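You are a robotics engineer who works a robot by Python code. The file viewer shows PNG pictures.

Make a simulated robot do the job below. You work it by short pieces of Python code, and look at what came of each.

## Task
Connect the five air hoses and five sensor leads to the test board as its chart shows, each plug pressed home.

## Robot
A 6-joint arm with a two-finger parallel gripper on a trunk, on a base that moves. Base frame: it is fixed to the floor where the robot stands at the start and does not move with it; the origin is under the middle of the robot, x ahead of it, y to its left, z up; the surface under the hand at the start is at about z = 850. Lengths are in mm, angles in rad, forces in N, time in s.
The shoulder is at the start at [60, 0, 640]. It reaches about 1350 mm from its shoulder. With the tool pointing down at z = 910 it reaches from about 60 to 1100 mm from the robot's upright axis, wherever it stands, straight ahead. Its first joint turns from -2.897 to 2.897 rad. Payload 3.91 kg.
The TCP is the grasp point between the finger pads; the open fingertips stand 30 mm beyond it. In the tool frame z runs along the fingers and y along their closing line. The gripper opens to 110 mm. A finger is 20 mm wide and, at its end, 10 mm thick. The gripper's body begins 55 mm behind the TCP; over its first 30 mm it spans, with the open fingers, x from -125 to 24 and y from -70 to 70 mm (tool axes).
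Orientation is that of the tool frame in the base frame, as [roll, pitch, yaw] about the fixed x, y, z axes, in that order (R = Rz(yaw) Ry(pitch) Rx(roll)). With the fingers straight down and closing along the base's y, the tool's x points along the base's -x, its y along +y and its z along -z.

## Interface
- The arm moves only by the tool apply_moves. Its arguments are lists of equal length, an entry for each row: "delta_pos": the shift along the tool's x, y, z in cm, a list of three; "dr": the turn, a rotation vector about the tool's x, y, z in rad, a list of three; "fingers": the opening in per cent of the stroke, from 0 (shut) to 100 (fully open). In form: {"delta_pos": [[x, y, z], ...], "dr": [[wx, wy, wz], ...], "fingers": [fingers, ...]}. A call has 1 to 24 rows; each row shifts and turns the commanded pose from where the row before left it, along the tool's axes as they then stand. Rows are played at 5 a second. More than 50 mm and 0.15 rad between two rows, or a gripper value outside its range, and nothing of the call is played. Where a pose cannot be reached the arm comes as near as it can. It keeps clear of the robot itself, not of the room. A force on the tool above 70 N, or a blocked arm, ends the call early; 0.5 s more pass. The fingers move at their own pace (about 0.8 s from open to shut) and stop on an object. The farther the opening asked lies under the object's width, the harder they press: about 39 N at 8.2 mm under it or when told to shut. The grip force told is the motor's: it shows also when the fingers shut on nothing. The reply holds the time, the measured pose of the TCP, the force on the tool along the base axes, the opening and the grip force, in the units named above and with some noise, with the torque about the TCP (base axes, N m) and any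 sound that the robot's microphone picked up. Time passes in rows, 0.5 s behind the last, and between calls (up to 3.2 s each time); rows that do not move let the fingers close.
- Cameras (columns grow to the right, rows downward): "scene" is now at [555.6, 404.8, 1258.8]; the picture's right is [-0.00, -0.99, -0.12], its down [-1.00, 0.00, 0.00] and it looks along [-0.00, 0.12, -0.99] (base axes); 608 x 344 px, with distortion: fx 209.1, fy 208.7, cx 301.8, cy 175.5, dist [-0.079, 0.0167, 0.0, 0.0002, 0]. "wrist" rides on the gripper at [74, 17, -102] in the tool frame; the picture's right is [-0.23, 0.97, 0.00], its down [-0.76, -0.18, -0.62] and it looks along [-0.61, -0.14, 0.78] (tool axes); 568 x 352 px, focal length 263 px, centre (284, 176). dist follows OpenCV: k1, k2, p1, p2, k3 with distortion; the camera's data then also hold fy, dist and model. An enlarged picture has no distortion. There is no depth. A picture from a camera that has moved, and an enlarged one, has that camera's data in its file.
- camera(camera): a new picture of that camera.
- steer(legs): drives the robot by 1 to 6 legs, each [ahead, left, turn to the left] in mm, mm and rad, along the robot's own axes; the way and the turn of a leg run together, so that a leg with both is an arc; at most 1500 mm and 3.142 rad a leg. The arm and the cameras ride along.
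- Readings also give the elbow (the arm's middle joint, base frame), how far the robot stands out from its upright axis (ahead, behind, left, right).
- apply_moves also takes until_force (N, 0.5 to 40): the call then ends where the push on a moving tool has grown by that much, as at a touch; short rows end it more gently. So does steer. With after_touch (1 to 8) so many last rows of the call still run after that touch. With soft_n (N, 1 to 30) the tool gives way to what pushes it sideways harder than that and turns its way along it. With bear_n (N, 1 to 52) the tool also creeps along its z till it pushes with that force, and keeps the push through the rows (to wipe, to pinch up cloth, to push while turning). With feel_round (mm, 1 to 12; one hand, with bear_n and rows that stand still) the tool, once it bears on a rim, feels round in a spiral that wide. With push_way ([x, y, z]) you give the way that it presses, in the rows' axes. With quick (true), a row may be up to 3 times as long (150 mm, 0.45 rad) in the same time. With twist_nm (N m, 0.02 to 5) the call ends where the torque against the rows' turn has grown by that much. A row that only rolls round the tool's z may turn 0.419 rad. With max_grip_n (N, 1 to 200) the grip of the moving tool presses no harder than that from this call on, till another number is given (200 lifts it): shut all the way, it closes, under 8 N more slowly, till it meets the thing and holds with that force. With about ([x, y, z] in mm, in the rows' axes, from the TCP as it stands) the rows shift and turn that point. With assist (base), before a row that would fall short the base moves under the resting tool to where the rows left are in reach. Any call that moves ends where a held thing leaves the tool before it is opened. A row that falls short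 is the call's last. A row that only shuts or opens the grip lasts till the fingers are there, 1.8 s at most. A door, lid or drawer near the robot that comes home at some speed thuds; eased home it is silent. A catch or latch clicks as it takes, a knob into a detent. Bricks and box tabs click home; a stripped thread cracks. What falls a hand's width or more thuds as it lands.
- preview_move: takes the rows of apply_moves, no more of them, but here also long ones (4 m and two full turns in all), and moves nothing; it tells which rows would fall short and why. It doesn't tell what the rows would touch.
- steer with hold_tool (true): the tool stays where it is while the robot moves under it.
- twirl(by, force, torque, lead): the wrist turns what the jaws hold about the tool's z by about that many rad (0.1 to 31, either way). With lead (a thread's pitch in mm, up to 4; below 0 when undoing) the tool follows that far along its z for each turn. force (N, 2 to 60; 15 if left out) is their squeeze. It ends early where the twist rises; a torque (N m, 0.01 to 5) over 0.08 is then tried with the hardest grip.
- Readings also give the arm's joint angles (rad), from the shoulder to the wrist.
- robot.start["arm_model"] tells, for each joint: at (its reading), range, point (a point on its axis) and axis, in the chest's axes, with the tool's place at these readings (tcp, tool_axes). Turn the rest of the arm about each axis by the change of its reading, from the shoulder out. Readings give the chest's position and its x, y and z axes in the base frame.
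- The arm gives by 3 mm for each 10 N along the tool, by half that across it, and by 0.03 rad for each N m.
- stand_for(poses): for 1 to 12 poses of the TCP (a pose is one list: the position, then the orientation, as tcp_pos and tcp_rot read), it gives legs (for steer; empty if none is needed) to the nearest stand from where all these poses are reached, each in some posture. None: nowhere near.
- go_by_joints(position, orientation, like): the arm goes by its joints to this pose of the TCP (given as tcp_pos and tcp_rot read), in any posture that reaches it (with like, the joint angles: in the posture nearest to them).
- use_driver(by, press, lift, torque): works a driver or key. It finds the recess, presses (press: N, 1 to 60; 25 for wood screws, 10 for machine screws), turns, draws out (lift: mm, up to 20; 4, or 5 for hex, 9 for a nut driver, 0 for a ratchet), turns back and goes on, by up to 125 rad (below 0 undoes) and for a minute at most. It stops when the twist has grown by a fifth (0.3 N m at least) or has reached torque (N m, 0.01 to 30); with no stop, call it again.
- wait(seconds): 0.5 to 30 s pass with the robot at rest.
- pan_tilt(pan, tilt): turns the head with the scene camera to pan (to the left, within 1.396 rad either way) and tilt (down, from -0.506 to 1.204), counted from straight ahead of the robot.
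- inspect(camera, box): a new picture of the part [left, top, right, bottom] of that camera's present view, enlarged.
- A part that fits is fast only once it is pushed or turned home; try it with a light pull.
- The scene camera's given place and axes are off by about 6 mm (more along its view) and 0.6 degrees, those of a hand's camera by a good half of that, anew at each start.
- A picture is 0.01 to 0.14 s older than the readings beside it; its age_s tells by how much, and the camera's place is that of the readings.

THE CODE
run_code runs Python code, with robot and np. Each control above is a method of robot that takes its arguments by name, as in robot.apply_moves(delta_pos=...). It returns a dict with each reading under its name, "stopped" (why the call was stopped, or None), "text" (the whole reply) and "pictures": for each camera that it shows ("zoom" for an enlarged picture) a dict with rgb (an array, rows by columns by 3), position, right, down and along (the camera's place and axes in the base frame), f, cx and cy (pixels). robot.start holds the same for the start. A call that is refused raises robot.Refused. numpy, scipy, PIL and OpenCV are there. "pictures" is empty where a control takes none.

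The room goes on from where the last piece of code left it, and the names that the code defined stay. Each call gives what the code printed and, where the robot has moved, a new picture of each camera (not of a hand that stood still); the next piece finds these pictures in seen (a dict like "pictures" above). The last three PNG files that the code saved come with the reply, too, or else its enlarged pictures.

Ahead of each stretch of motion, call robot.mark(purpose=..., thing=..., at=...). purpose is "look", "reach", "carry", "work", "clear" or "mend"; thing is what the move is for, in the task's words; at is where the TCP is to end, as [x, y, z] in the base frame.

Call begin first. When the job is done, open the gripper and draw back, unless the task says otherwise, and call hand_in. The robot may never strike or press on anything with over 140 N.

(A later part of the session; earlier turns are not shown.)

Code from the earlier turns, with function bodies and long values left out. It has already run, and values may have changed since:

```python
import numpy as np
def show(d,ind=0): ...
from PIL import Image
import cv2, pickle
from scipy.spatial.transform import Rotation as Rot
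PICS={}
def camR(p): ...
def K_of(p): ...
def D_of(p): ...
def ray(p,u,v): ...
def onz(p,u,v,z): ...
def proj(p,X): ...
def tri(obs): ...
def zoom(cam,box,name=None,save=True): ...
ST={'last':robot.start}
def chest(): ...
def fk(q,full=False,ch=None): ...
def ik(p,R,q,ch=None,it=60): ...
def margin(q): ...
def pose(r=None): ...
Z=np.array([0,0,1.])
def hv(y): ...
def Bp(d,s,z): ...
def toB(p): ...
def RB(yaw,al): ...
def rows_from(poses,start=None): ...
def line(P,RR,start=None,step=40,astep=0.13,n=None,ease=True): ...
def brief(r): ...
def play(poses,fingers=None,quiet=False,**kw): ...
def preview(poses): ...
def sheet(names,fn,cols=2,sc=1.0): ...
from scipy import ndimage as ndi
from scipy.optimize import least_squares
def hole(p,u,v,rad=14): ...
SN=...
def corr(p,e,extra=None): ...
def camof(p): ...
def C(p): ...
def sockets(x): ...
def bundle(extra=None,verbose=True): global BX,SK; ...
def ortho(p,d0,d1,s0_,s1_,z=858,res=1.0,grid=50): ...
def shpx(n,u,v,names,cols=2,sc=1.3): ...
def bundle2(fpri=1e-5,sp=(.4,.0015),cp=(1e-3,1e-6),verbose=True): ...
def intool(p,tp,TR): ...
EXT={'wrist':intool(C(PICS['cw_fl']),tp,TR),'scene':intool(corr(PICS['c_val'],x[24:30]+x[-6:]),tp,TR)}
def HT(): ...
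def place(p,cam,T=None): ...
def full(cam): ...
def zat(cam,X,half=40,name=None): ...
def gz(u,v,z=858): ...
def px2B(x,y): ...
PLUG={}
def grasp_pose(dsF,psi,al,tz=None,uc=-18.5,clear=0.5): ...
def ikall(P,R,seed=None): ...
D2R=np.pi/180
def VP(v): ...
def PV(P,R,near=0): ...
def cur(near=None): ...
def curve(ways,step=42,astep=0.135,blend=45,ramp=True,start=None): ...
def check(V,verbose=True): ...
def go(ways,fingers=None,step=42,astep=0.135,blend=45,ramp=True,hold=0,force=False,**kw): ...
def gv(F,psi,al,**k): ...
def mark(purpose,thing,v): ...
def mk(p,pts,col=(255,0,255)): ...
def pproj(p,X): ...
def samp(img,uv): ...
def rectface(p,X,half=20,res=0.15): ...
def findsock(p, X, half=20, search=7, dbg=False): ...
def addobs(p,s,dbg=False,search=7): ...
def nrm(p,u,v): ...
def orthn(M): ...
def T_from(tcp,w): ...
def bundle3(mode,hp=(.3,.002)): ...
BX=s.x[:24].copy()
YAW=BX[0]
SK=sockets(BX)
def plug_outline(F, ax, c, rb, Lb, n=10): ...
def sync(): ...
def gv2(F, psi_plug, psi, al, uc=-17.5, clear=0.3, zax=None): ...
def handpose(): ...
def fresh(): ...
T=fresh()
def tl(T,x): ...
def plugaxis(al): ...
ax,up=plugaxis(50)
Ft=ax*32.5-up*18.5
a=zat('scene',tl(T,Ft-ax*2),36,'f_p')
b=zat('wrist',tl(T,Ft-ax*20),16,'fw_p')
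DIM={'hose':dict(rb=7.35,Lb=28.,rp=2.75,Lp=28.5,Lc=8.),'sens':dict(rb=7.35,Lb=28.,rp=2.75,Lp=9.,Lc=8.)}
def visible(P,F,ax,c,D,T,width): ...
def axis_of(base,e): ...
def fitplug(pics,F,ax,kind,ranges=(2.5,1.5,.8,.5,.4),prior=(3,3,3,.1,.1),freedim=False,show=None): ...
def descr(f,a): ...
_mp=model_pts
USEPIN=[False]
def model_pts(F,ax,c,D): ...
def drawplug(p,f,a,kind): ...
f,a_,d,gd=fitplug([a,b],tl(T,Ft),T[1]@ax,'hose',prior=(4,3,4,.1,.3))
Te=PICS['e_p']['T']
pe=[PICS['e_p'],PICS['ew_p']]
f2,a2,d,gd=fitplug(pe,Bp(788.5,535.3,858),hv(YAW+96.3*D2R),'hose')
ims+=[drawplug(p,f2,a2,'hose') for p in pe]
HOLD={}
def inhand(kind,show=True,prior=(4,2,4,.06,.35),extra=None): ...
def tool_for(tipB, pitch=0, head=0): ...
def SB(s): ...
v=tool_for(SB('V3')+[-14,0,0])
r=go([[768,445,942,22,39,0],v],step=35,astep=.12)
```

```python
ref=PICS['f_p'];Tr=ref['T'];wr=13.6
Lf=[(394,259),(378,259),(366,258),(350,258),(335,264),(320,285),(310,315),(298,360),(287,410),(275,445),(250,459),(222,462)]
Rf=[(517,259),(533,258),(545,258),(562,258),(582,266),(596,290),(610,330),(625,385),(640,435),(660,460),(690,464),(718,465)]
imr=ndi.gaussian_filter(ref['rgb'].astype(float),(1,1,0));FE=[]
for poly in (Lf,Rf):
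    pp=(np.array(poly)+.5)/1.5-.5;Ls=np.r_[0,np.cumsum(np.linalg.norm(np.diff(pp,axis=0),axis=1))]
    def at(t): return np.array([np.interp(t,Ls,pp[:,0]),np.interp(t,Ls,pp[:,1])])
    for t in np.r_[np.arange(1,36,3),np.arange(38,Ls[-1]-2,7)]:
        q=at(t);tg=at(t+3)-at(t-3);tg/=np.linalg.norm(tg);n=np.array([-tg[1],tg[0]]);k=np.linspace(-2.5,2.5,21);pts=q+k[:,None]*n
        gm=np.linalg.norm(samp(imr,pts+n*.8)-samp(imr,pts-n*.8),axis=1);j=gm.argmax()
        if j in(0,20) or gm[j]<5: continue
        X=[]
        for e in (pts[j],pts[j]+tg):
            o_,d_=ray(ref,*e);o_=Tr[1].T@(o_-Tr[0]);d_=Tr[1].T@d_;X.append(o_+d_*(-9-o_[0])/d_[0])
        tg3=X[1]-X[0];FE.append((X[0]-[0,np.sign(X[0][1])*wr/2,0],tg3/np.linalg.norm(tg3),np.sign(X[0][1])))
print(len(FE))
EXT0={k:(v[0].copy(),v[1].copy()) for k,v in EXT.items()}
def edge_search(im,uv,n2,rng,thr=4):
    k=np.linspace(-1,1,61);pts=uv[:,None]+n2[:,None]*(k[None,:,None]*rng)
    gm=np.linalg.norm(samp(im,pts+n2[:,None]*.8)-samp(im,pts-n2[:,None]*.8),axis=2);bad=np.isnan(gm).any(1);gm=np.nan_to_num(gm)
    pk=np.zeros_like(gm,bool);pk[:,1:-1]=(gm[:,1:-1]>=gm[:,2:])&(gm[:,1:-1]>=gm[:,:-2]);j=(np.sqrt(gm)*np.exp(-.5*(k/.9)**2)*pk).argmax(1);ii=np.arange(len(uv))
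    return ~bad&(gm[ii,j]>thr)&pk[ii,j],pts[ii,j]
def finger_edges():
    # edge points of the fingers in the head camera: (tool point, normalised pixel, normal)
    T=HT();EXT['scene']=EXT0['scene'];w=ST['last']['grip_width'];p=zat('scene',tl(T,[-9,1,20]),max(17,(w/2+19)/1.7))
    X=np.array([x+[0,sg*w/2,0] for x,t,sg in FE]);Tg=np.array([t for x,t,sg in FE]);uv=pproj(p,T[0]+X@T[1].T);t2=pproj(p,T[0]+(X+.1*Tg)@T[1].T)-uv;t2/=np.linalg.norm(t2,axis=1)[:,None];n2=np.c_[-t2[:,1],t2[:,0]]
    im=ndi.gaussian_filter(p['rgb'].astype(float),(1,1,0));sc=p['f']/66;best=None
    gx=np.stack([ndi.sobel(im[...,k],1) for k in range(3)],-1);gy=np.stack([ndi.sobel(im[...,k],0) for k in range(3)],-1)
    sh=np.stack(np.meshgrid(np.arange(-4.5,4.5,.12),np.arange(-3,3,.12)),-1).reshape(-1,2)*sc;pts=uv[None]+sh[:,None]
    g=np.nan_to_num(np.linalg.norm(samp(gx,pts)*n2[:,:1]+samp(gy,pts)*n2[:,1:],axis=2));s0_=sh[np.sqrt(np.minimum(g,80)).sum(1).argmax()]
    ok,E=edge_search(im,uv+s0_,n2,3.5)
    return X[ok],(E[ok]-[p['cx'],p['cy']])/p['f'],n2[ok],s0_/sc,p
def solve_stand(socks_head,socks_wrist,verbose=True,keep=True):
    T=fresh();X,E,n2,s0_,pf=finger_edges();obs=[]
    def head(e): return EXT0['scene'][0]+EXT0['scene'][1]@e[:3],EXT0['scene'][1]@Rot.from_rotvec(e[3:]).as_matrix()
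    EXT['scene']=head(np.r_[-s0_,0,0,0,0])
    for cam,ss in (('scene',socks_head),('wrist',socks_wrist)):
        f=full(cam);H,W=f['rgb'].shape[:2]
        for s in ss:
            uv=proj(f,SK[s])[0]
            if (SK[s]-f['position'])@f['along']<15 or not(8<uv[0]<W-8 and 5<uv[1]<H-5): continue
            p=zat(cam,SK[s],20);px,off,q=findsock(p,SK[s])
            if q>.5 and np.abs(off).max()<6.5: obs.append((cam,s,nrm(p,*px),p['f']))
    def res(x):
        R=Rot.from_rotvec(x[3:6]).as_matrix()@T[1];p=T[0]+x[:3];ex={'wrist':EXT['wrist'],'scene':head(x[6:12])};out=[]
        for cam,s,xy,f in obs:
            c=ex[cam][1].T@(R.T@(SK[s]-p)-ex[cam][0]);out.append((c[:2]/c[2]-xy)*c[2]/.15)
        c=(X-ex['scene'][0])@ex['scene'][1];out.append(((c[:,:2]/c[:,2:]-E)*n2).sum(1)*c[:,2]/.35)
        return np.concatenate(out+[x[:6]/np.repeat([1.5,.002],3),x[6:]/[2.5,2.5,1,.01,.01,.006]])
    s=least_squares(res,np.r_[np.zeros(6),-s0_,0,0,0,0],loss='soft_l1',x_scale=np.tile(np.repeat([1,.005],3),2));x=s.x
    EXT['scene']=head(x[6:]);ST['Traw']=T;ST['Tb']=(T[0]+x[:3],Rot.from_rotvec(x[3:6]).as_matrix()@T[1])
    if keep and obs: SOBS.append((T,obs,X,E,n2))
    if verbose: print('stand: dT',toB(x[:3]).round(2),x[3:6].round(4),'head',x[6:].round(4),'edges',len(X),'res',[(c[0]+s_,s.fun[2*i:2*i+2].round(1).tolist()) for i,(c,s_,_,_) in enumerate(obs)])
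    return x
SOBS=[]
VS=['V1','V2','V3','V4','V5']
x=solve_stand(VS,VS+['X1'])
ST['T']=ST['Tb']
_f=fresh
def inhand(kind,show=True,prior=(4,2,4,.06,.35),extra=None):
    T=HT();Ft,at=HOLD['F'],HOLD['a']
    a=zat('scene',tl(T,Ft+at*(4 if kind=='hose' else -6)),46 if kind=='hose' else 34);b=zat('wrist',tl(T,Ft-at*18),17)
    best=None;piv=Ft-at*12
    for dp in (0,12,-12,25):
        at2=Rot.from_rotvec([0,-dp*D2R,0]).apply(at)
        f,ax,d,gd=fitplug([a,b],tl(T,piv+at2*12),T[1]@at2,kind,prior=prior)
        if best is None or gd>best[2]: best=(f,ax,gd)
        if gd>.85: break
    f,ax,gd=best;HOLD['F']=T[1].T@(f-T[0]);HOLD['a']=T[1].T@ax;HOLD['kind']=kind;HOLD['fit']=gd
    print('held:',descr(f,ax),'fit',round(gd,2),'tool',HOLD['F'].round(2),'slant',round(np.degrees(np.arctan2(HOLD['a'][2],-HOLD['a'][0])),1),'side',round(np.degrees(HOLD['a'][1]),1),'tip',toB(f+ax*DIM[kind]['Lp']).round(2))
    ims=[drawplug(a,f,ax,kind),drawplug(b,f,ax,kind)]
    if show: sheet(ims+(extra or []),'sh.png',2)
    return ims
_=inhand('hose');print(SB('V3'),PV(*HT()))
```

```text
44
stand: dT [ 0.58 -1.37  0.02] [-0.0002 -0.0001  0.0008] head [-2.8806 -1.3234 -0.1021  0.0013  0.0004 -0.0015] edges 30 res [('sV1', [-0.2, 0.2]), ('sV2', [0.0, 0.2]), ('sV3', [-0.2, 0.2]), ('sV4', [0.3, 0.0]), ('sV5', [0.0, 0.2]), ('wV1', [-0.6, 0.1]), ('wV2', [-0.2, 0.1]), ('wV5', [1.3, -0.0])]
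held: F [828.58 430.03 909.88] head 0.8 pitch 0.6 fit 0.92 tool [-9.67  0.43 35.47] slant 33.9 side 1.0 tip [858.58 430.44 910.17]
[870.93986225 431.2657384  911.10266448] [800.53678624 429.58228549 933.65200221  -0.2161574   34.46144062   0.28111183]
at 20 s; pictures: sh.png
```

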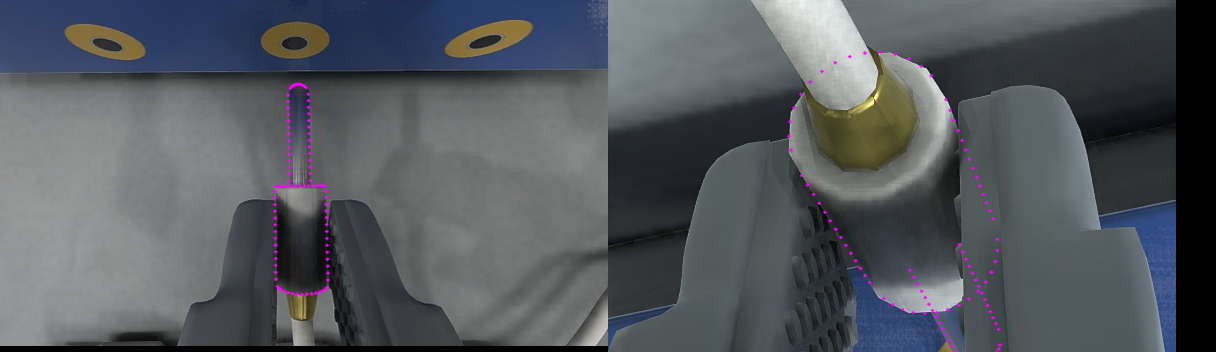

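```python
rawH=robot.camera(camera='scene')['pictures']['scene']
def sup(p,val,dirn):
    hd=-0.003;e=hv(hd) if dirn=='ahead' else hv(hd+np.pi/2)
    print('dir in camera axes (right,down,along)',(camR(p).T@e).round(3),'support from camera',round(val-(np.array(p['position'])-[1.4,1.8,0])@e,1))
sup(PICS['s0'],572,'ahead');sup(PICS['s1'],609,'ahead');sup(PICS['s2'],458,'ahead');sup(rawH,600,'ahead');sup(rawH,773,'left')
sup(PICS['s0'],463,'left');sup(PICS['s3'],440,'ahead')
print(toB(rawH['position']),toB(rawH['along']),toB(rawH['down']))
# block sizes
a=corr(PICS['b_up1'],np.r_[-4.3,-.35,9.7,.008,-.002,.0006])
def onface(p,u,v,d=None):
    o,dd=ray(p,u,v);n=hv(YAW);return toB(o+dd*((d or BX[1])-o@n)/(dd@n))
nm=['b_chart','b_val','b_up1','b_hub','b_up2','bw_val','bw_up1','bw_hub']
for u,v in [(298,627),(557,620),(571,759),(334,757),(160,823),(716,822)]: print(onface(a,*shpx('b_up1',u,v,nm)).round())
for dd in (915,920,925,930,935): print(dd,onface(a,*shpx('b_up1',580,558,nm),dd).round())
```

```text
dir in camera axes (right,down,along) [ 0.002 -1.    -0.004] support from camera 19.0
dir in camera axes (right,down,along) [ 0.002 -0.88   0.474] support from camera 12.7
dir in camera axes (right,down,along) [ 0.508 -0.289  0.811] support from camera 16.1
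dir in camera axes (right,down,along) [ 0.42  -0.906  0.051] support from camera 33.0
dir in camera axes (right,down,along) [-0.907 -0.419  0.035] support from camera 35.8
dir in camera axes (right,down,along) [-0.992 -0.003  0.124] support from camera 58.3
dir in camera axes (right,down,along) [ 0.437 -0.875  0.211] support from camera 40.9
[826.9784906  430.46745067 994.9       ] [ 0.06102709  0.01006101 -0.9981    ] [-0.99811315  0.00210358 -0.061     ]
[ 871.  465. 1087.]
[ 871.  340. 1089.]
[ 871.  346. 1012.]
[ 871.  467. 1012.]
[871. 577. 968.]
[871. 281. 975.]
915 [ 915.  343. 1091.]
920 [ 920.  345. 1088.]
925 [ 925.  347. 1085.]
930 [ 930.  349. 1082.]
935 [ 935.  351. 1078.]
at 20 s; pictures: none, as the robot has not moved
```

```python
def tipnow():
    T=HT();return toB(tl(T,HOLD['F']+HOLD['a']*DIM[HOLD['kind']]['Lp']))
sync();c=cur();e=SB('V3')-tipnow();print(e)
mark('work','white air hose, first plug into V3',c+[42,0,0,0,0,0])
V=[c+[3,e[1],e[2],0,0,0]]+[c+[k,e[1],e[2],0,0,0] for k in np.linspace(6,e[0]+9,6)]
r=play([VP(v) for v in V],until_force=7)
```

```text
[12.35946622  0.8290053   0.92870372]
t 22.4 tcpB [819.1 431.8 934.9] err [-2.8  1.4  0.3] rerr [-0.002 -0.003 -0.002] F(B) [-1.   2.1  2.7] M [0.07, -0.06, 0.11] w 13.6 39.5 q [-1.045, 0.346, 0.0, 1.445, -0.435, 0.878, 0.817] stop None
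   > joints allow a turn about the tool's z of: [2.094, -3.84]
at 22 s; pictures: scene, wrist
```

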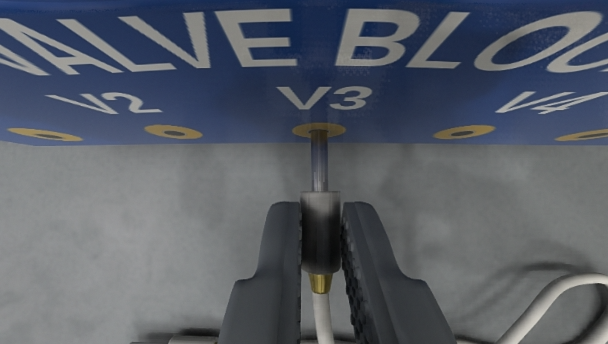

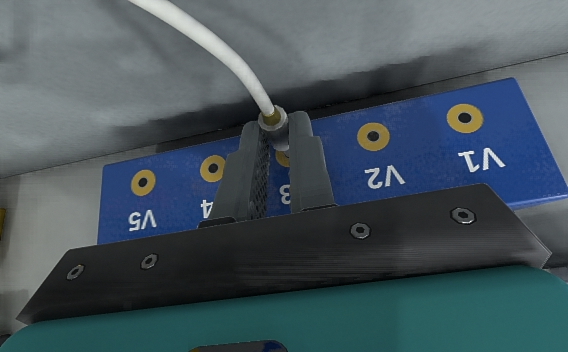

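```python
x=solve_stand(['V1','V2','V4','V5'],VS);ST['T']=ST['Tb']
_=inhand('hose');print(SB('V3'),PV(*HT()))
```

```text
stand: dT [0.31 0.61 0.5 ] [-0.0003 -0.0002 -0.0002] head [-2.744  -1.3831 -0.0156  0.0002 -0.0003 -0.0012] edges 30 res [('sV1', [-0.1, 0.4]), ('sV2', [-0.1, 0.4]), ('sV4', [0.5, 0.1]), ('sV5', [-0.1, 0.3]), ('wV1', [-1.1, 0.5]), ('wV2', [-0.6, 0.3]), ('wV3', [20.1, -5.4]), ('wV4', [0.4, 0.1]), ('wV5', [0.4, 0.3])]
held: F [848.7  431.01 910.98] head 0.7 pitch 0.6 fit 0.98 tool [-9.66  0.29 35.49] slant 33.9 side 0.7 tip [878.69 431.36 911.3 ]
[870.93986225 431.2657384  911.10266448] [820.61250548 430.5729584  934.71784811   0.00393922  34.56213385   0.33642121]
at 22 s; pictures: sh.png
```

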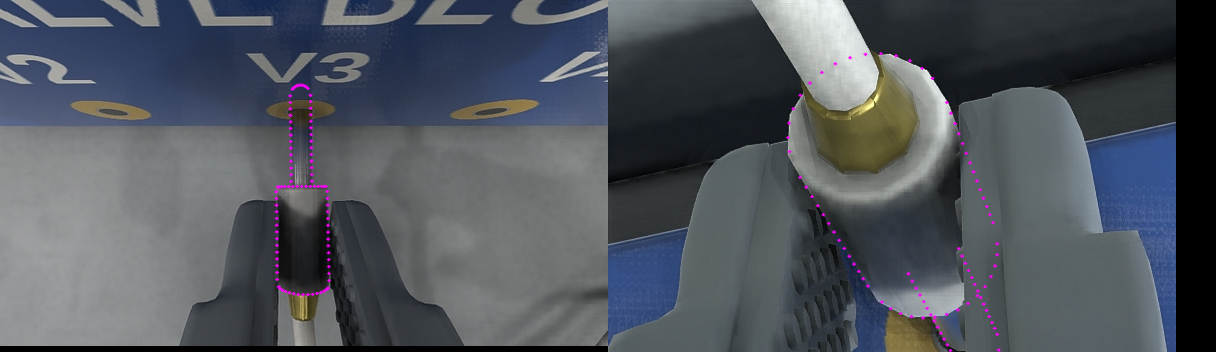

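```python
def about(c,piv,dal,shift):
    P,R=VP(c);X=P+R@piv;c2=c.copy();c2[4]+=dal;R2_=VP(c2)[1];c2[:3]=toB(X-R2_@piv)+shift;return c2
sync();c=cur();piv=np.array([0.6,0,28.1])
V=[about(c,piv,da,[k,0,0]) for da,k in zip(np.linspace(2,16.5,8),np.linspace(2.5,16,8))]
r=play([VP(v) for v in V],until_force=14)
```

```text
t 24.8 tcpB [827.1 431.1 931.7] err [-3.4  0.5  2.3] rerr [-0.009  0.039 -0.002] F(B) [-2.2  4.4  3. ] M [0.15, 0.06, 0.23] w 13.6 38.8 q [-1.066, 0.312, 0.0, 1.564, -0.78, 0.668, 1.11] stop stopped in row 8: the force on the tool changed by as much as was asked; the commanded pose now lies on the row's line, as far along as the tool got
   > joints allow a turn about the tool's z of: [1.745, -4.014]
   > stopped in row 8: the force on the tool changed by as much as was asked; the commanded pose now lies on the row's line, as far along as the tool got
at 25 s; pictures: scene, wrist
```

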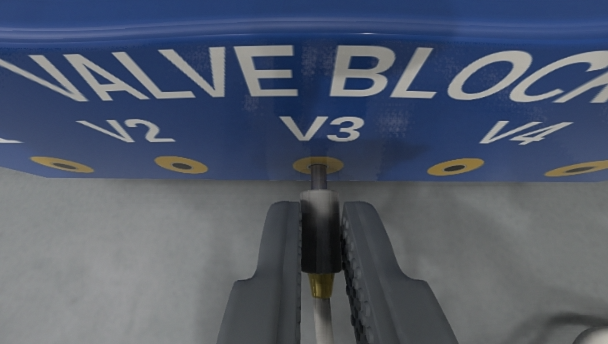

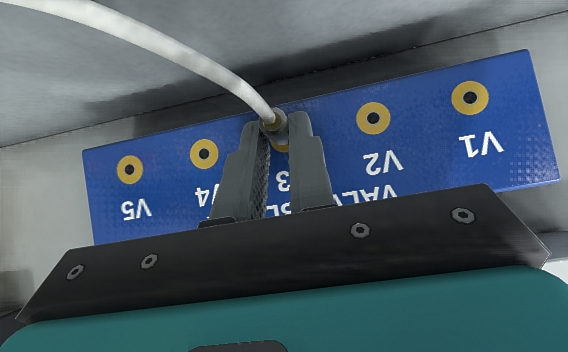

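```python
x=solve_stand(['V1','V2','V4','V5'],['V1','V2','V4','V5']);ST['T']=ST['Tb']
HOLD['a']=plugaxis(47)[0];HOLD['F']=piv+HOLD['a']*12
_=inhand('hose');print(SB('V3'),PV(*HT()))
def headgap():
    T=HT();return BX[1]-toB(tl(T,[-77.7,0,-34]))[0],toB(tl(T,[-77.7,0,-34]))[2]
print(headgap(),ST['last']['stands out'])
```

```text
stand: dT [ 2.45 -0.84  0.27] [-0.0005 -0.0003  0.0004] head [-2.7929 -1.3788  0.5272 -0.0023 -0.0002 -0.0023] edges 30 res [('sV2', [0.0, 0.5]), ('wV1', [-0.3, 0.1]), ('wV2', [-0.1, 0.0]), ('wV4', [0.4, 0.0]), ('wV5', [0.1, 0.1])]
held: F [860.17 430.89 910.77] head 1.2 pitch 1.3 fit 0.88 tool [-6.34  0.27 38.1 ] slant 47.5 side 0.7 tip [890.16 431.53 911.48]
[870.93986225 431.2657384  911.10266448] [827.33331673 430.11222091 931.07872234   0.56943159  48.82132479   0.51471515]
(np.float64(18.032620443634755), np.float64(1011.9430609959081)) [606.0, 305.0, 777.0, 305.0]
at 25 s; pictures: sh.png
```

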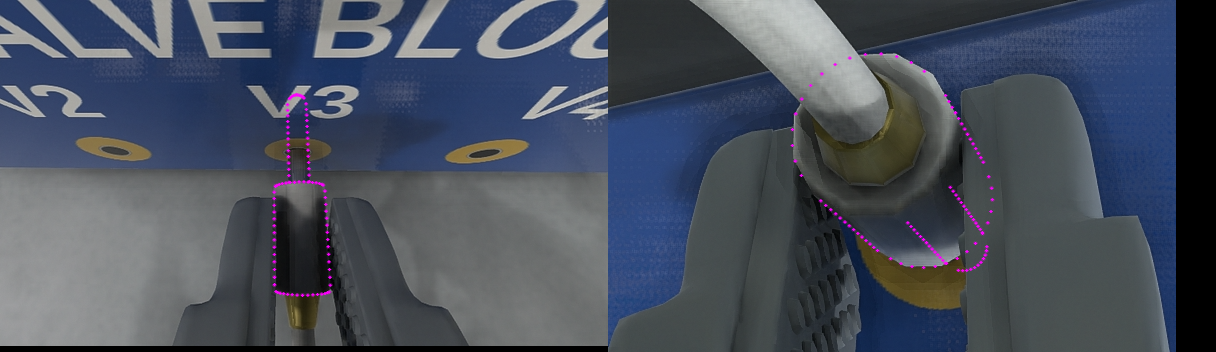

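```python
sync();c=cur()
V=[c+[k,min(1,k/3)*.7,min(1,k/3)*.3,0,0,0] for k in np.linspace(2,18,9)]
r=play([VP(v) for v in V],until_force=28)
```

```text
t 26.9 tcpB [837.6 431.6 931.3] err [-7.7  0.8 -0.1] rerr [0.015 0.011 0.003] F(B) [-23.5   2.6  -2.4] M [-0.19, 0.58, 0.14] w 13.6 38.6 q [-1.059, 0.333, 0.0, 1.529, -0.759, 0.691, 1.086] stop None
   > joints allow a turn about the tool's z of: [1.92, -4.014]
   > heard: snap
at 27 s; pictures: scene, wrist
```

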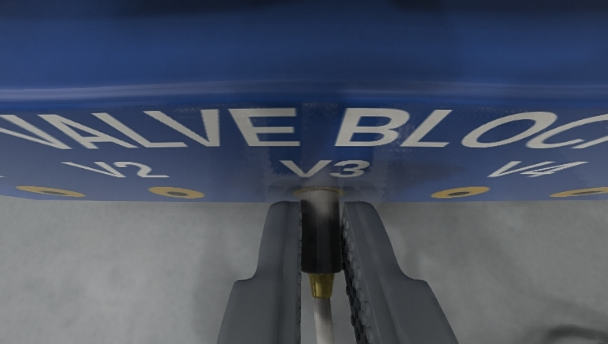

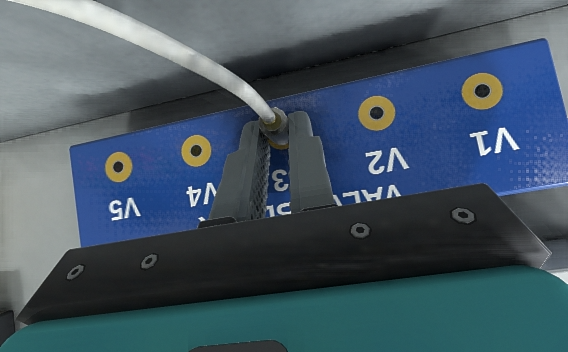

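```python
x=solve_stand(['V1','V2','V4','V5'],['V1','V2','V4','V5']);ST['T']=ST['Tb']
T=HT();_=inhand('hose',extra=[zat('scene',SK['V3']-hv(YAW)*8,18)['rgb'],zat('wrist',SK['V3'],20)['rgb']]);print(SB('V3'),PV(*HT()),headgap())
```

```text
stand: dT [ 0.47 -1.26  0.74] [-0.001  -0.0005  0.0002] head [-2.7823 -1.6108  0.6167 -0.0058  0.     -0.0008] edges 30 res [('sV1', [0.1, 0.3]), ('sV2', [-0.2, 0.3]), ('sV4', [0.0, 0.3]), ('sV5', [-0.0, 0.3]), ('wV1', [-0.8, 0.2]), ('wV2', [-0.3, 0.1]), ('wV4', [0.7, 0.0]), ('wV5', [0.5, 0.2])]
held: F [871.09 431.15 911.17] head 0.6 pitch 0.7 fit 0.82 tool [-6.21  0.21 38.13] slant 47.6 side 0.6 tip [901.09 431.45 911.52]
[870.93986225 431.2657384  911.10266448] [838.5189938  430.94294899 931.94172191  -0.07512211  48.22185666   0.11201445] (np.float64(6.0084517524190915), np.float64(1012.5372385627411))
at 27 s; pictures: sh.png
```

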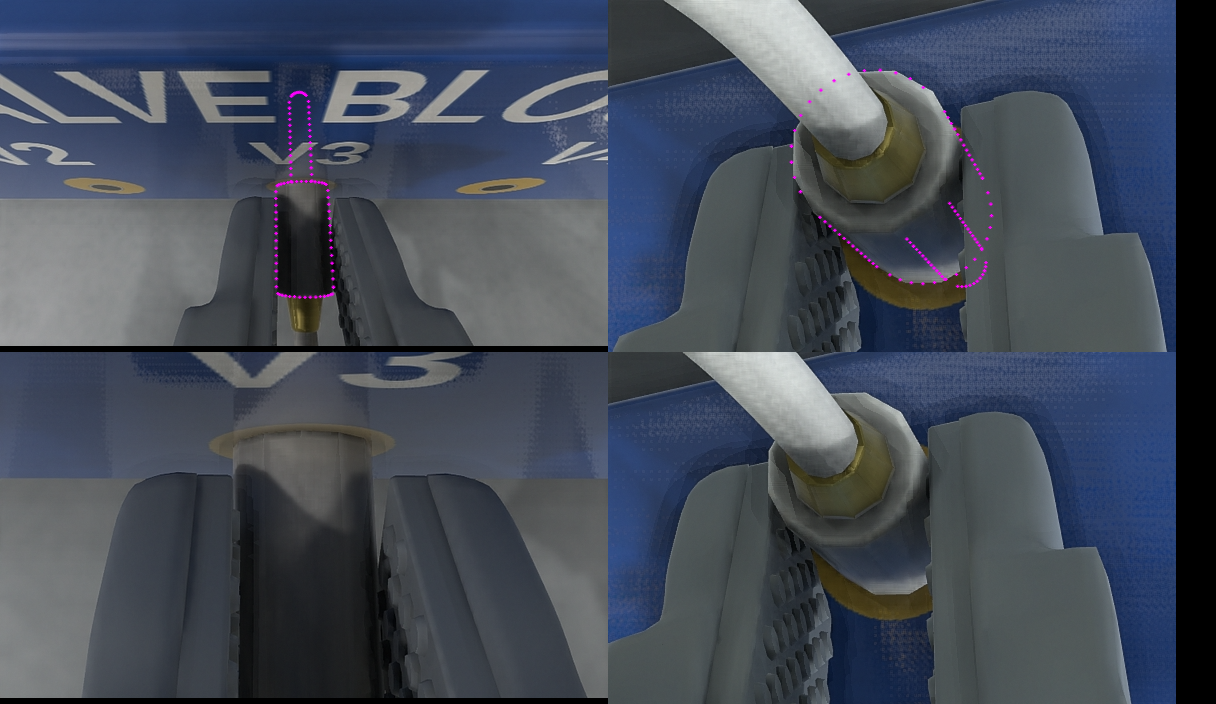

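```python
sync();c=cur()
r=play([VP(c+[k,0,0,0,0,0]) for k in (-4,-7.5,-9,-9,-9)])
```

```text
t 27.9 tcpB [837.4 431.3 930.8] err [ 7.9  0.3 -1.1] rerr [-0.003 -0.012  0.001] F(B) [-2.1  7.8 -2.3] M [0.05, 0.21, 0.31] w 13.6 39.0 q [-1.061, 0.326, 0.0, 1.541, -0.78, 0.677, 1.105] stop None
   > mean force: [-5.78, 5.42, -1.36]
   > joints allow a turn about the tool's z of: [1.92, -4.014]
at 28 s; pictures: scene, wrist
```

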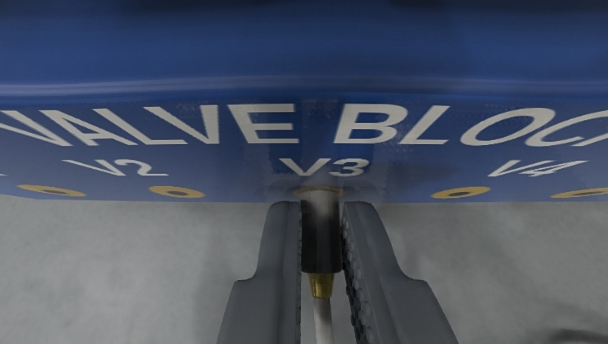

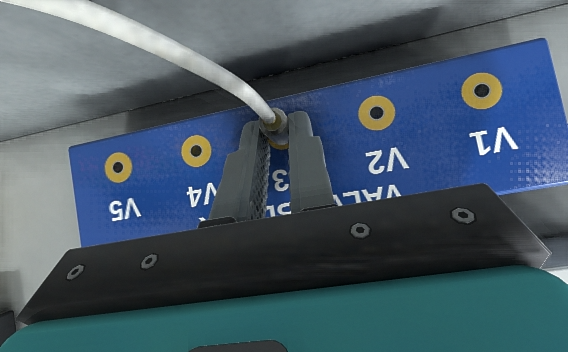

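```python
sync();c=cur()
r=play([VP(c+[k,1,0,0,0,0]) for k in (-2,-3.5,-3.5,-3.5)])
print(toB(r['mean force']) if 'mean force' in r else list(r))
```

```text
t 28.8 tcpB [837.4 430.8 931.5] err [ 2.9 -1.1 -0.1] rerr [ 0.002 -0.011  0.001] F(B) [13.8  6.1  0.9] M [0.24, -0.15, 0.27] w 13.6 38.6 q [-1.065, 0.325, 0.0, 1.55, -0.808, 0.67, 1.131] stop None
   > mean force: [8.61, 11.58, 0.87]
   > joints allow a turn about the tool's z of: [1.745, -4.014]
[12.66902472  6.90827856  0.87      ]
at 29 s; pictures: scene, wrist
```

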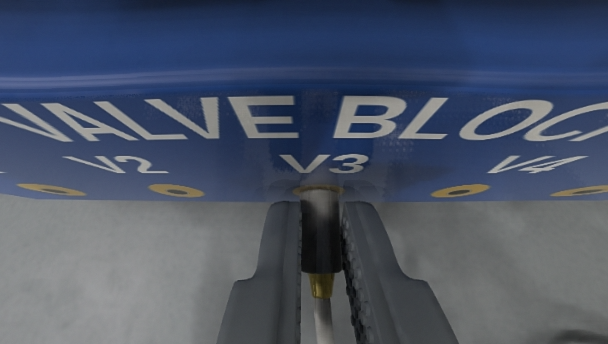

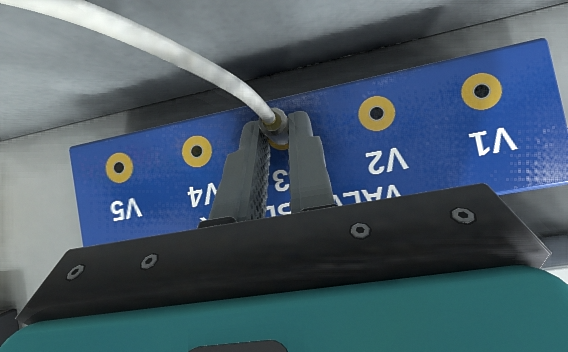

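```python
x=solve_stand(['V1','V2','V4','V5'],['V1','V2','V4','V5'],keep=False);ST['T']=ST['Tb']
_=inhand('hose',show=False);z_=zat('scene',SK['V3']-hv(YAW)*8,18,'seat')
Image.fromarray(z_['rgb']).save('seat.png')
dF=toB(tl(HT(),HOLD['F']))[0];print(dF-BX[1])
if dF>BX[1]-0.9:
    sync();c=cur()
    mark('clear','white air hose, first plug',c+[-45,0,35,0,0,0])
    r=play([VP(c+[2,.5,0,0,0,0]),VP(c+[2.5,1,0,0,0,0])],[20,31]);
    g=gv2(PLUG['yel1'][0],-25,-25,50);pre=g+[-8,4,62,0,0,0]
    mark('reach','yellow air hose, first plug',g)
    r=go([c+[-30,0,32,0,0,0],[740,385,985,-12,50,0],pre],fingers=31,step=38)
```

```text
stand: dT [ 1.8  -1.88  0.05] [0.0003 0.0001 0.    ] head [-2.8227 -1.27    0.556  -0.0013 -0.0002 -0.0027] edges 30 res [('sV2', [0.1, 0.5]), ('wV1', [-0.4, 0.2]), ('wV2', [0.0, 0.1]), ('wV4', [0.4, -0.1]), ('wV5', [0.0, -0.1])]
held: F [870.61 431.1  910.85] head 0.8 pitch 1.5 fit 0.88 tool [-6.12  0.33 38.2 ] slant 48.2 side 0.8 tip [900.6  431.54 911.63]
-0.32714016526142586
t 29.5 tcpB [834.5 432.4 931.5] err [-5.6  0.8  0.6] rerr [0.008 0.01  0.006] F(B) [ 0.2  0.4 -0.2] M [0.0, -0.05, -0.01] w 34.7 0.1 q [-1.066, 0.326, 0.0, 1.543, -0.794, 0.686, 1.126] stop None
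   > joints allow a turn about the tool's z of: [1.92, -4.014]
rows 8 margin 0.72 jump 0.09 err 0.0 q [-1.14  0.09  1.85 -0.96  1.01  1.61]
t 32.4 tcpB [666.9 320.1 944.4] err [-5.8  2.6  4.4] rerr [ 0.008  0.007 -0.006] F(B) [-0.2  0.7 -1.1] M [-0.02, -0.01, 0.01] w 34.7 0.0 q [-1.152, 0.082, 0.0, 1.847, -0.955, 1.038, 1.595] stop None
   > joints allow a turn about the tool's z of: [1.396, -4.538]
at 32 s; pictures: scene, wrist, seat.png
```

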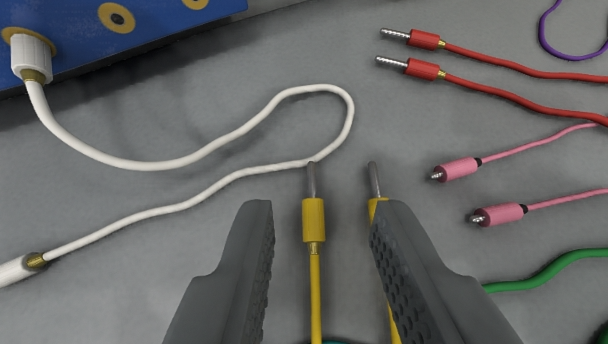

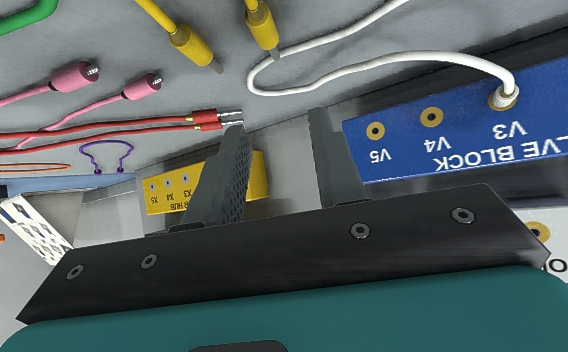

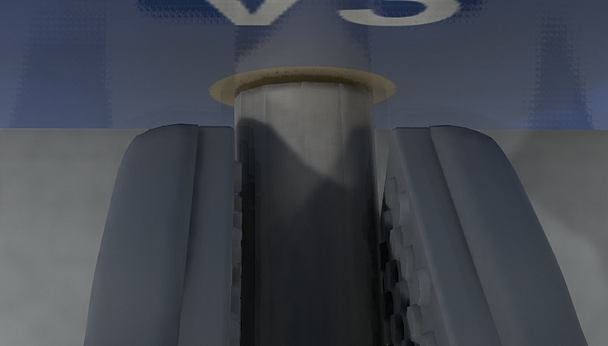

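```python
HLOG=[]
def stand(sh=(),sw=(),verbose=True):
    x=solve_stand(sh,sw,verbose=verbose);ST['T']=ST['Tb'];HLOG.append((PV(*ST['T'],ST.get('psi',0)),ST['last']['joint angles'],x[6:].copy()));return x
def ontable(F,psi,kind,show=True,ranges=(5,3,1.5,.8,.5,.4),cams=('scene','wrist'),z=None,prior=(6,6,1.0,.25,.06)):
    F=Bp(F[0],F[1],z or ZAX);ax=hv(YAW+psi*D2R);pics=[]
    for c in cams:
        f=full(c);uv=proj(f,F-ax*14)[0];H,W=f['rgb'].shape[:2]
        if (F-f['position'])@f['along']>20 and 5<uv[0]<W-5 and 3<uv[1]<H-5: pics.append(zat(c,F-ax*(6 if kind=='hose' else 12),42 if c=='scene' else 30))
    best=None
    for du,dv in [(0,0),(4,0),(-4,0),(0,4),(0,-4)]:
        f,a,d,gd=fitplug(pics,F+ax*du+np.cross(Z,ax)*dv,ax,kind,ranges=ranges,prior=prior)
        if best is None or gd>best[2]: best=(f,a,gd)
        if gd>.85: break
    f,a,gd=best;ps=(np.arctan2(a[1],a[0])-YAW)/D2R;ps=(ps-psi+180)%360-180+psi
    print('on table:',descr(f,a),'fit',round(gd,2),'views',len(pics))
    ST['ims']=[drawplug(p,f,a,kind) for p in pics]
    if show: sheet(ST['ims'],'sh.png',2)
    return toB(f),ps,gd
ZAX=858.0;TZ=850.6
stand(['V4'],['V4','V5','X3','X4','X5'])
F,ps,gd=ontable(PLUG['yel1'][0],-25,'hose',show=False)
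def seat(s,kind,cams=('scene','wrist')):
    pics=[]
    for c in cams:
        f=full(c);uv=proj(f,SK[s]-hv(YAW)*10)[0];H,W=f['rgb'].shape[:2]
        if (SK[s]-f['position'])@f['along']>20 and 8<uv[0]<W-8 and 8<uv[1]<H-8: pics.append(zat(c,SK[s]-hv(YAW)*10,22))
    f,a,d,gd=fitplug(pics,SK[s],hv(YAW),kind,ranges=(1.5,.8,.5,.4),prior=(3,1,1,.03,.03));print(s,'seat:',(toB(f)-SB(s)).round(2),descr(f,a),round(gd,2))
    return [p['rgb'] for p in pics]
sheet(ST['ims']+seat('V3','hose'),'sh.png',2)
```

```text
stand: dT [ 1.02 -0.4   0.74] [ 0.0011  0.0001 -0.0007] head [-3.5131 -0.7017  0.3853  0.0005 -0.0027 -0.0004] edges 30 res [('sV4', [0.0, -0.0]), ('wV4', [-0.1, 0.3]), ('wV5', [0.1, -0.1]), ('wX3', [0.3, -0.3]), ('wX4', [-0.1, 0.2]), ('wX5', [-0.1, 0.1])]
on table: F [707.72 299.96 858.25] head -24.0 pitch -2.8 fit 0.91 views 2
V3 seat: [-0.71 -0.05 -0.02] F [870.23 431.22 911.08] head 0.5 pitch 0.8 0.8
at 32 s; pictures: sh.png
```

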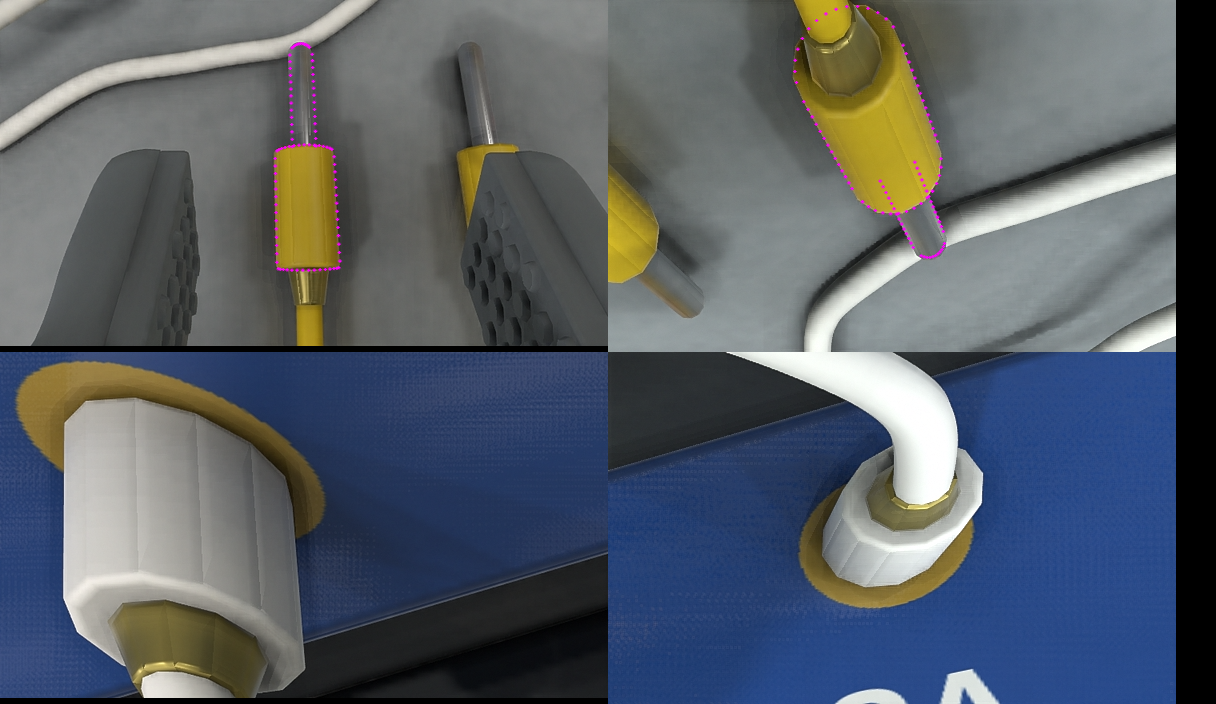

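```python
def descend(g,above=7,touch=True):
    sync();r=go([g+[0,0,above,0,0,0]],step=24,quiet=True)
    if touch:
        V=[g+[0,0,k,0,0,0] for k in np.arange(above-2,-4.1,-1.5)];r=play([VP(v) for v in V],until_force=2.0,quiet=True)
    else: r=play([VP(g+[0,0,k,0,0,0]) for k in (above/2,0)])
    return r
def set_hold(F,ps,kind,T=None,pitch=0):
    T=T or HT();f=T[1].T@(Bp(*F)-T[0]);al=PV(*T)[4]-pitch;HOLD['a']=plugaxis(al)[0];f[1]=0.2;HOLD['F']=f;HOLD['kind']=kind
g=gv2(F,ps,ps,50);print(g)
r=descend(g)
stand(verbose=False);print(PV(*HT(),-24).round(2))
F2,ps2,gd=ontable(F,ps,'hose',show=False,ranges=(2.5,1.5,.8,.5,.4));set_hold(F2,ps2,'hose');print(HOLD)
sync();r=play([ST['cmd']],[0])
stand(verbose=False);print(PV(*HT(),-24).round(2));i1=inhand('hose',show=False)
sheet(ST['ims']+i1,'sh.png',2)
```

```text
[678.69977669 312.86902825 876.59458615 -23.97778093  50.           0.        ]
rows 4 margin 0.64 jump 0.03 err 0.0 q [-1.13  0.12  1.92 -1.02  0.93  1.69]
t 35.4 tcpB [677.8 313.4 875.4] err [-0.9  0.5  2.8] rerr [0.008 0.006 0.007] F(B) [-0.9  0.4  0.5] M [0.03, -0.01, 0.05] w 34.7 0.0 q [-1.133, 0.122, 0.0, 1.925, -1.021, 0.944, 1.703] stop stopped in row 6: the force on the tool changed by as much as was asked; the commanded pose now lies on the row's line, as far along as the tool got
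   > joints allow a turn about the tool's z of: [1.222, -4.712]
   > stopped in row 6: the force on the tool changed by as much as was asked; the commanded pose now lies on the row's line, as far along as the tool got
[676.89 313.35 877.6  -24.68  49.73  -0.05]
on table: F [706.51 300.33 858.69] head -23.5 pitch -1.6 fit 0.96 views 2
{'F': array([-6.47943089,  0.2       , 36.90393362]), 'a': array([-0.64638641,  0.        ,  0.76301023]), 'kind': 'hose', 'fit': np.float64(0.8787878787878788)}
t 35.9 tcpB [677.  316.3 876.2] err [ 0.1  3.  -1.4] rerr [-0.007 -0.001 -0.006] F(B) [ 0.6 -0.2  3.1] M [0.04, -0.06, -0.05] w 13.1 39.2 q [-1.134, 0.122, 0.0, 1.927, -1.025, 0.939, 1.702] stop None
   > mean force: [0.36, 0.08, 1.7]
   > joints allow a turn about the tool's z of: [1.222, -4.712]
[676.31 314.79 876.78 -24.15  49.81  -0.04]
held: F [706.17 301.79 858.45] head -23.3 pitch -0.8 fit 0.92 tool [-7.01  0.37 36.71] slant 50.6 side 0.8 tip [733.71 289.9  858.05]
at 36 s; pictures: scene, wrist, sh.png
```

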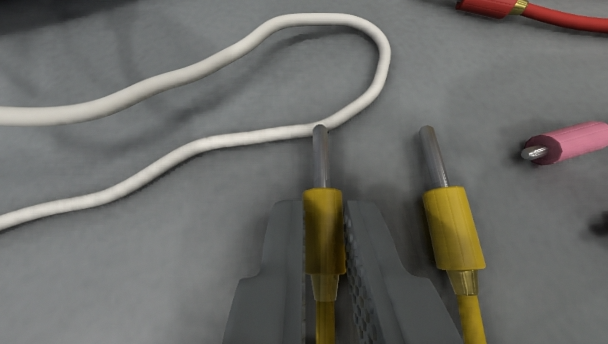

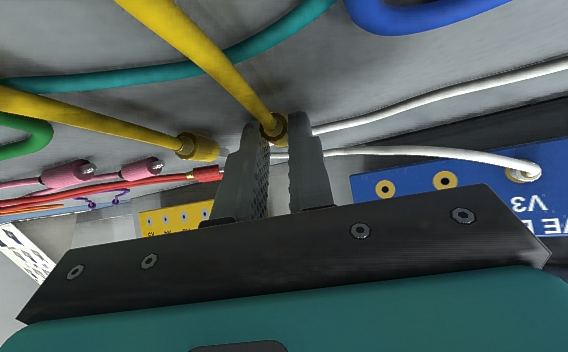

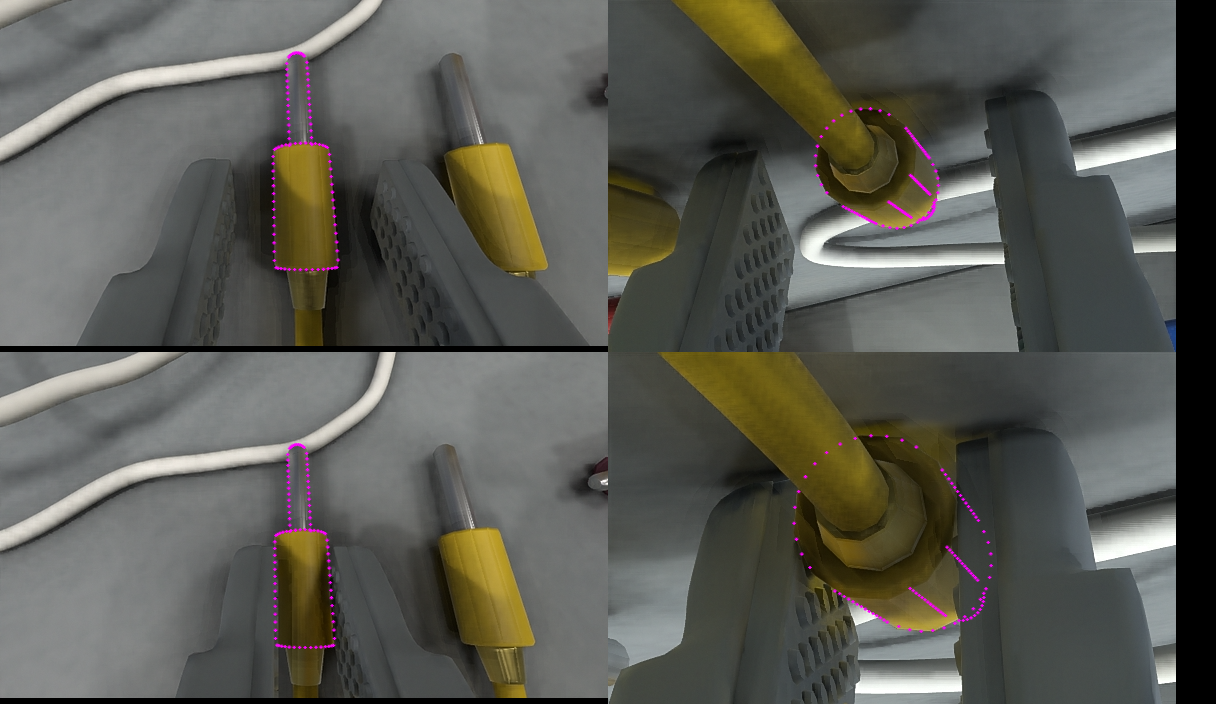

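```python
sync();c=cur();mark('carry','yellow air hose, first plug to V5',[838,319,931])
r=play([VP(c+[k*.3,0,k,0,0,0]) for k in (3,9,18)])
stand(verbose=False);i1=inhand('hose',show=True)
```

```text
t 37.0 tcpB [682.6 315.8 894.8] err [0.9 1.  0. ] rerr [ 0.001  0.004 -0.001] F(B) [ 0.8  1.2 -0.6] M [0.02, 0.01, 0.01] w 13.1 39.6 q [-1.127, 0.117, 0.0, 1.897, -1.0, 0.953, 1.66] stop None
   > joints allow a turn about the tool's z of: [1.222, -4.538]
held: F [712.28 301.41 876.8 ] head -23.9 pitch -1.1 fit 0.88 tool [-6.94  0.25 36.63] slant 50.7 side 0.3 tip [739.69 289.25 876.25]
at 37 s; pictures: scene, wrist, sh.png
```

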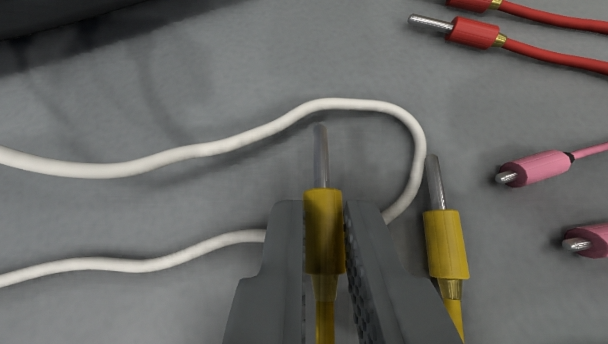

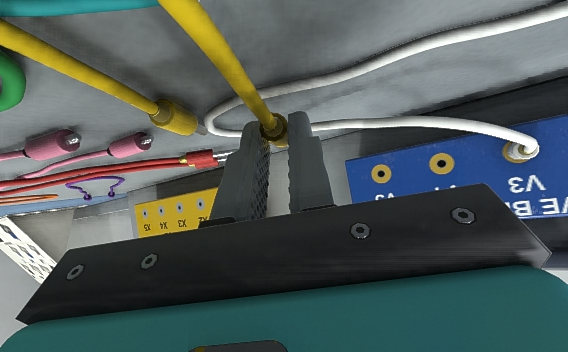

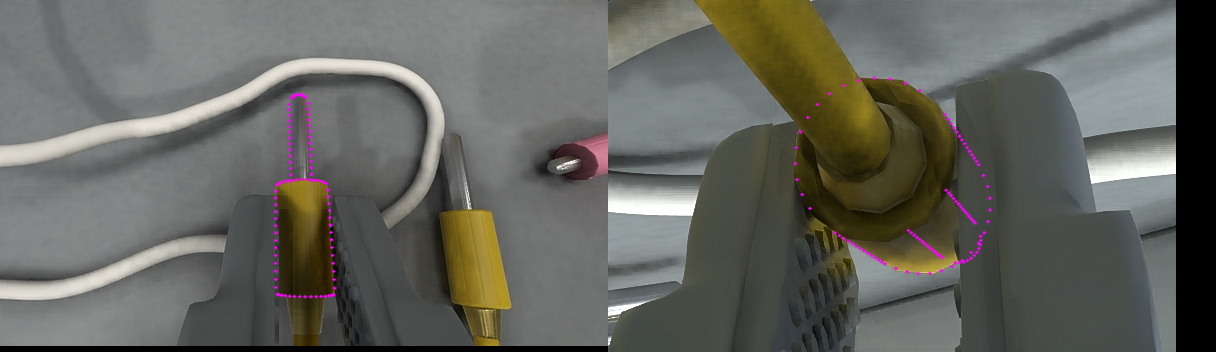

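```python
def near(s,k=2):
    row=SN[:10] if s in SN[:10] else SN[10:];d=sorted(row,key=lambda t:abs(SB(t)[1]-SB(s)[1]));return [t for t in d if t not in DONE][:5]
DONE={'V3'}
def atsocket(s,kind,show=True):
    nb=near(s);stand(nb,[t for t in nb if t!=s]);ims=inhand(kind,show=show);e=SB(s)-tipnow();print('to go',e.round(2),'head gap',np.round(headgap(),1));return e
sync();v=tool_for(SB('V5')+[-12,0,0]);print(v)
r=go([[725,314,928,-15,50,0],v],step=32)
e=atsocket('V5','hose')
```

```text
[796.19796464 319.00070578 928.93065621  -0.27817325  50.70059091   0.        ]
rows 6 margin 0.69 jump 0.11 err 0.0 q [-0.96  0.18  1.77 -0.85  0.55  1.13]
t 38.7 tcpB [798.2 321.3 927.9] err [ 2.   2.3 -1. ] rerr [ 0.003 -0.     0.002] F(B) [ 0.7 -0.3 -0.3] M [0.01, -0.01, 0.01] w 13.1 39.2 q [-0.97, 0.175, 0.0, 1.768, -0.862, 0.562, 1.147] stop None
   > joints allow a turn about the tool's z of: [1.745, -4.189]
stand: dT [ 1.35 -1.67  0.29] [-0.0006 -0.0003 -0.0006] head [-2.8433 -1.3762  0.4233 -0.0024 -0.0009 -0.0016] edges 30 res [('sV5', [0.1, -0.0]), ('sV4', [-0.1, 0.3]), ('wV4', [0.3, -0.0]), ('wV2', [-0.4, 0.1]), ('wX1', [0.1, 0.1])]
held: F [830.63 319.74 909.24] head 0.2 pitch 0.4 fit 0.95 tool [-6.95  0.4  36.57] slant 50.3 side 0.7 tip [860.63 319.85 909.47]
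to go [10.31 -0.76  1.63] head gap [  50.2 1008.7]
at 39 s; pictures: scene, wrist, sh.png
```

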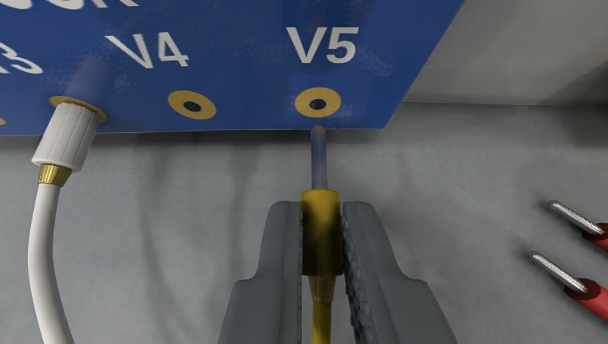

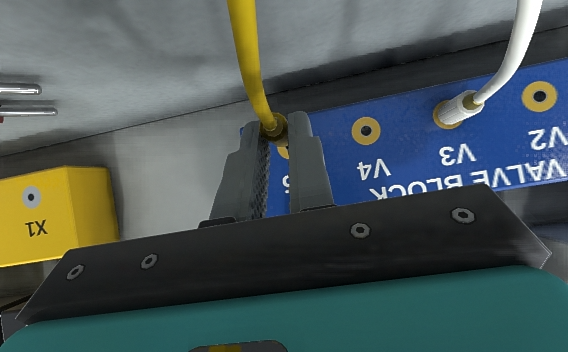

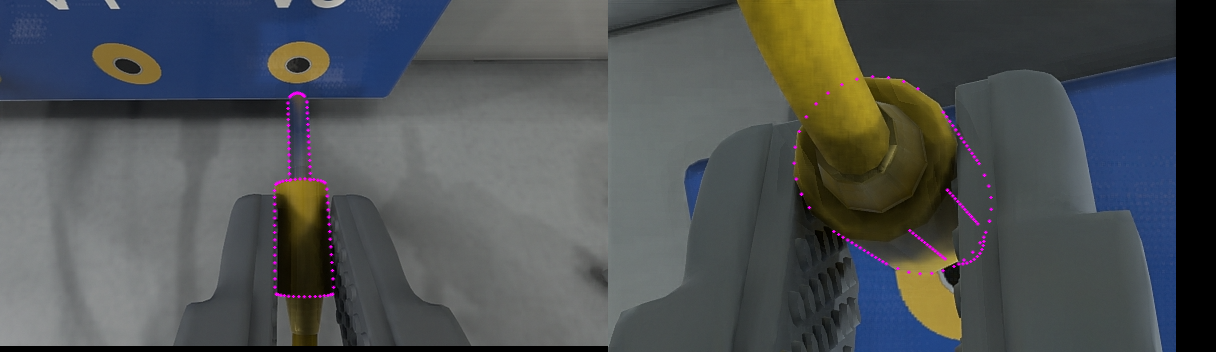

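```python
def FB(r): return toB(r['mean force'] if 'mean force' in r else r['ft_force'])
def enter(e,depth,thing,s):
    sync();c=cur();L=DIM[HOLD['kind']]['Lp'];mark('work',thing+' into '+s,c+[e[0]+L,e[1],e[2],0,0,0])
    n=int(np.ceil((e[0]+depth-2)/3.5));V=[c+[min(2,e[0]-5),e[1],e[2],0,0,0]]+[c+[k,e[1],e[2],0,0,0] for k in np.linspace(2,e[0]+depth,n+1)[1:]]
    r=play([VP(v) for v in V],until_force=7);ST['ins']=V[-1];ST['depth']=depth;return r
def press(over=8,lim=28,step=3):
    c=ST['ins'];rem=DIM[HOLD['kind']]['Lp']-ST['depth']+over;n=int(np.ceil(rem/step))
    r=play([VP(c+[k,0,0,0,0,0]) for k in np.linspace(0,rem,n+1)[1:]],until_force=lim);return r
r=enter(e,10,'yellow air hose, first plug','V5')
if not r['stopped']: r=press()
```

```text
t 40.5 tcpB [816.7 319.8 929.7] err [-1.5  0.9  1.1] rerr [-0.005  0.007 -0.003] F(B) [-2.8  3.  -4. ] M [-0.01, 0.25, 0.22] w 13.1 39.1 q [-0.951, 0.199, 0.0, 1.73, -0.819, 0.555, 1.089] stop None
   > joints allow a turn about the tool's z of: [1.92, -4.014]
t 43.1 tcpB [838.1 318.2 929.9] err [-8.1 -0.7  1.3] rerr [-0.005  0.019 -0.002] F(B) [-27.5   3.4  -6.1] M [-0.17, 0.51, 0.06] w 13.1 38.9 q [-0.935, 0.234, 0.0, 1.681, -0.77, 0.559, 1.031] stop None
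   > joints allow a turn about the tool's z of: [1.92, -4.014]
   > heard: snap
at 43 s; pictures: scene, wrist
```

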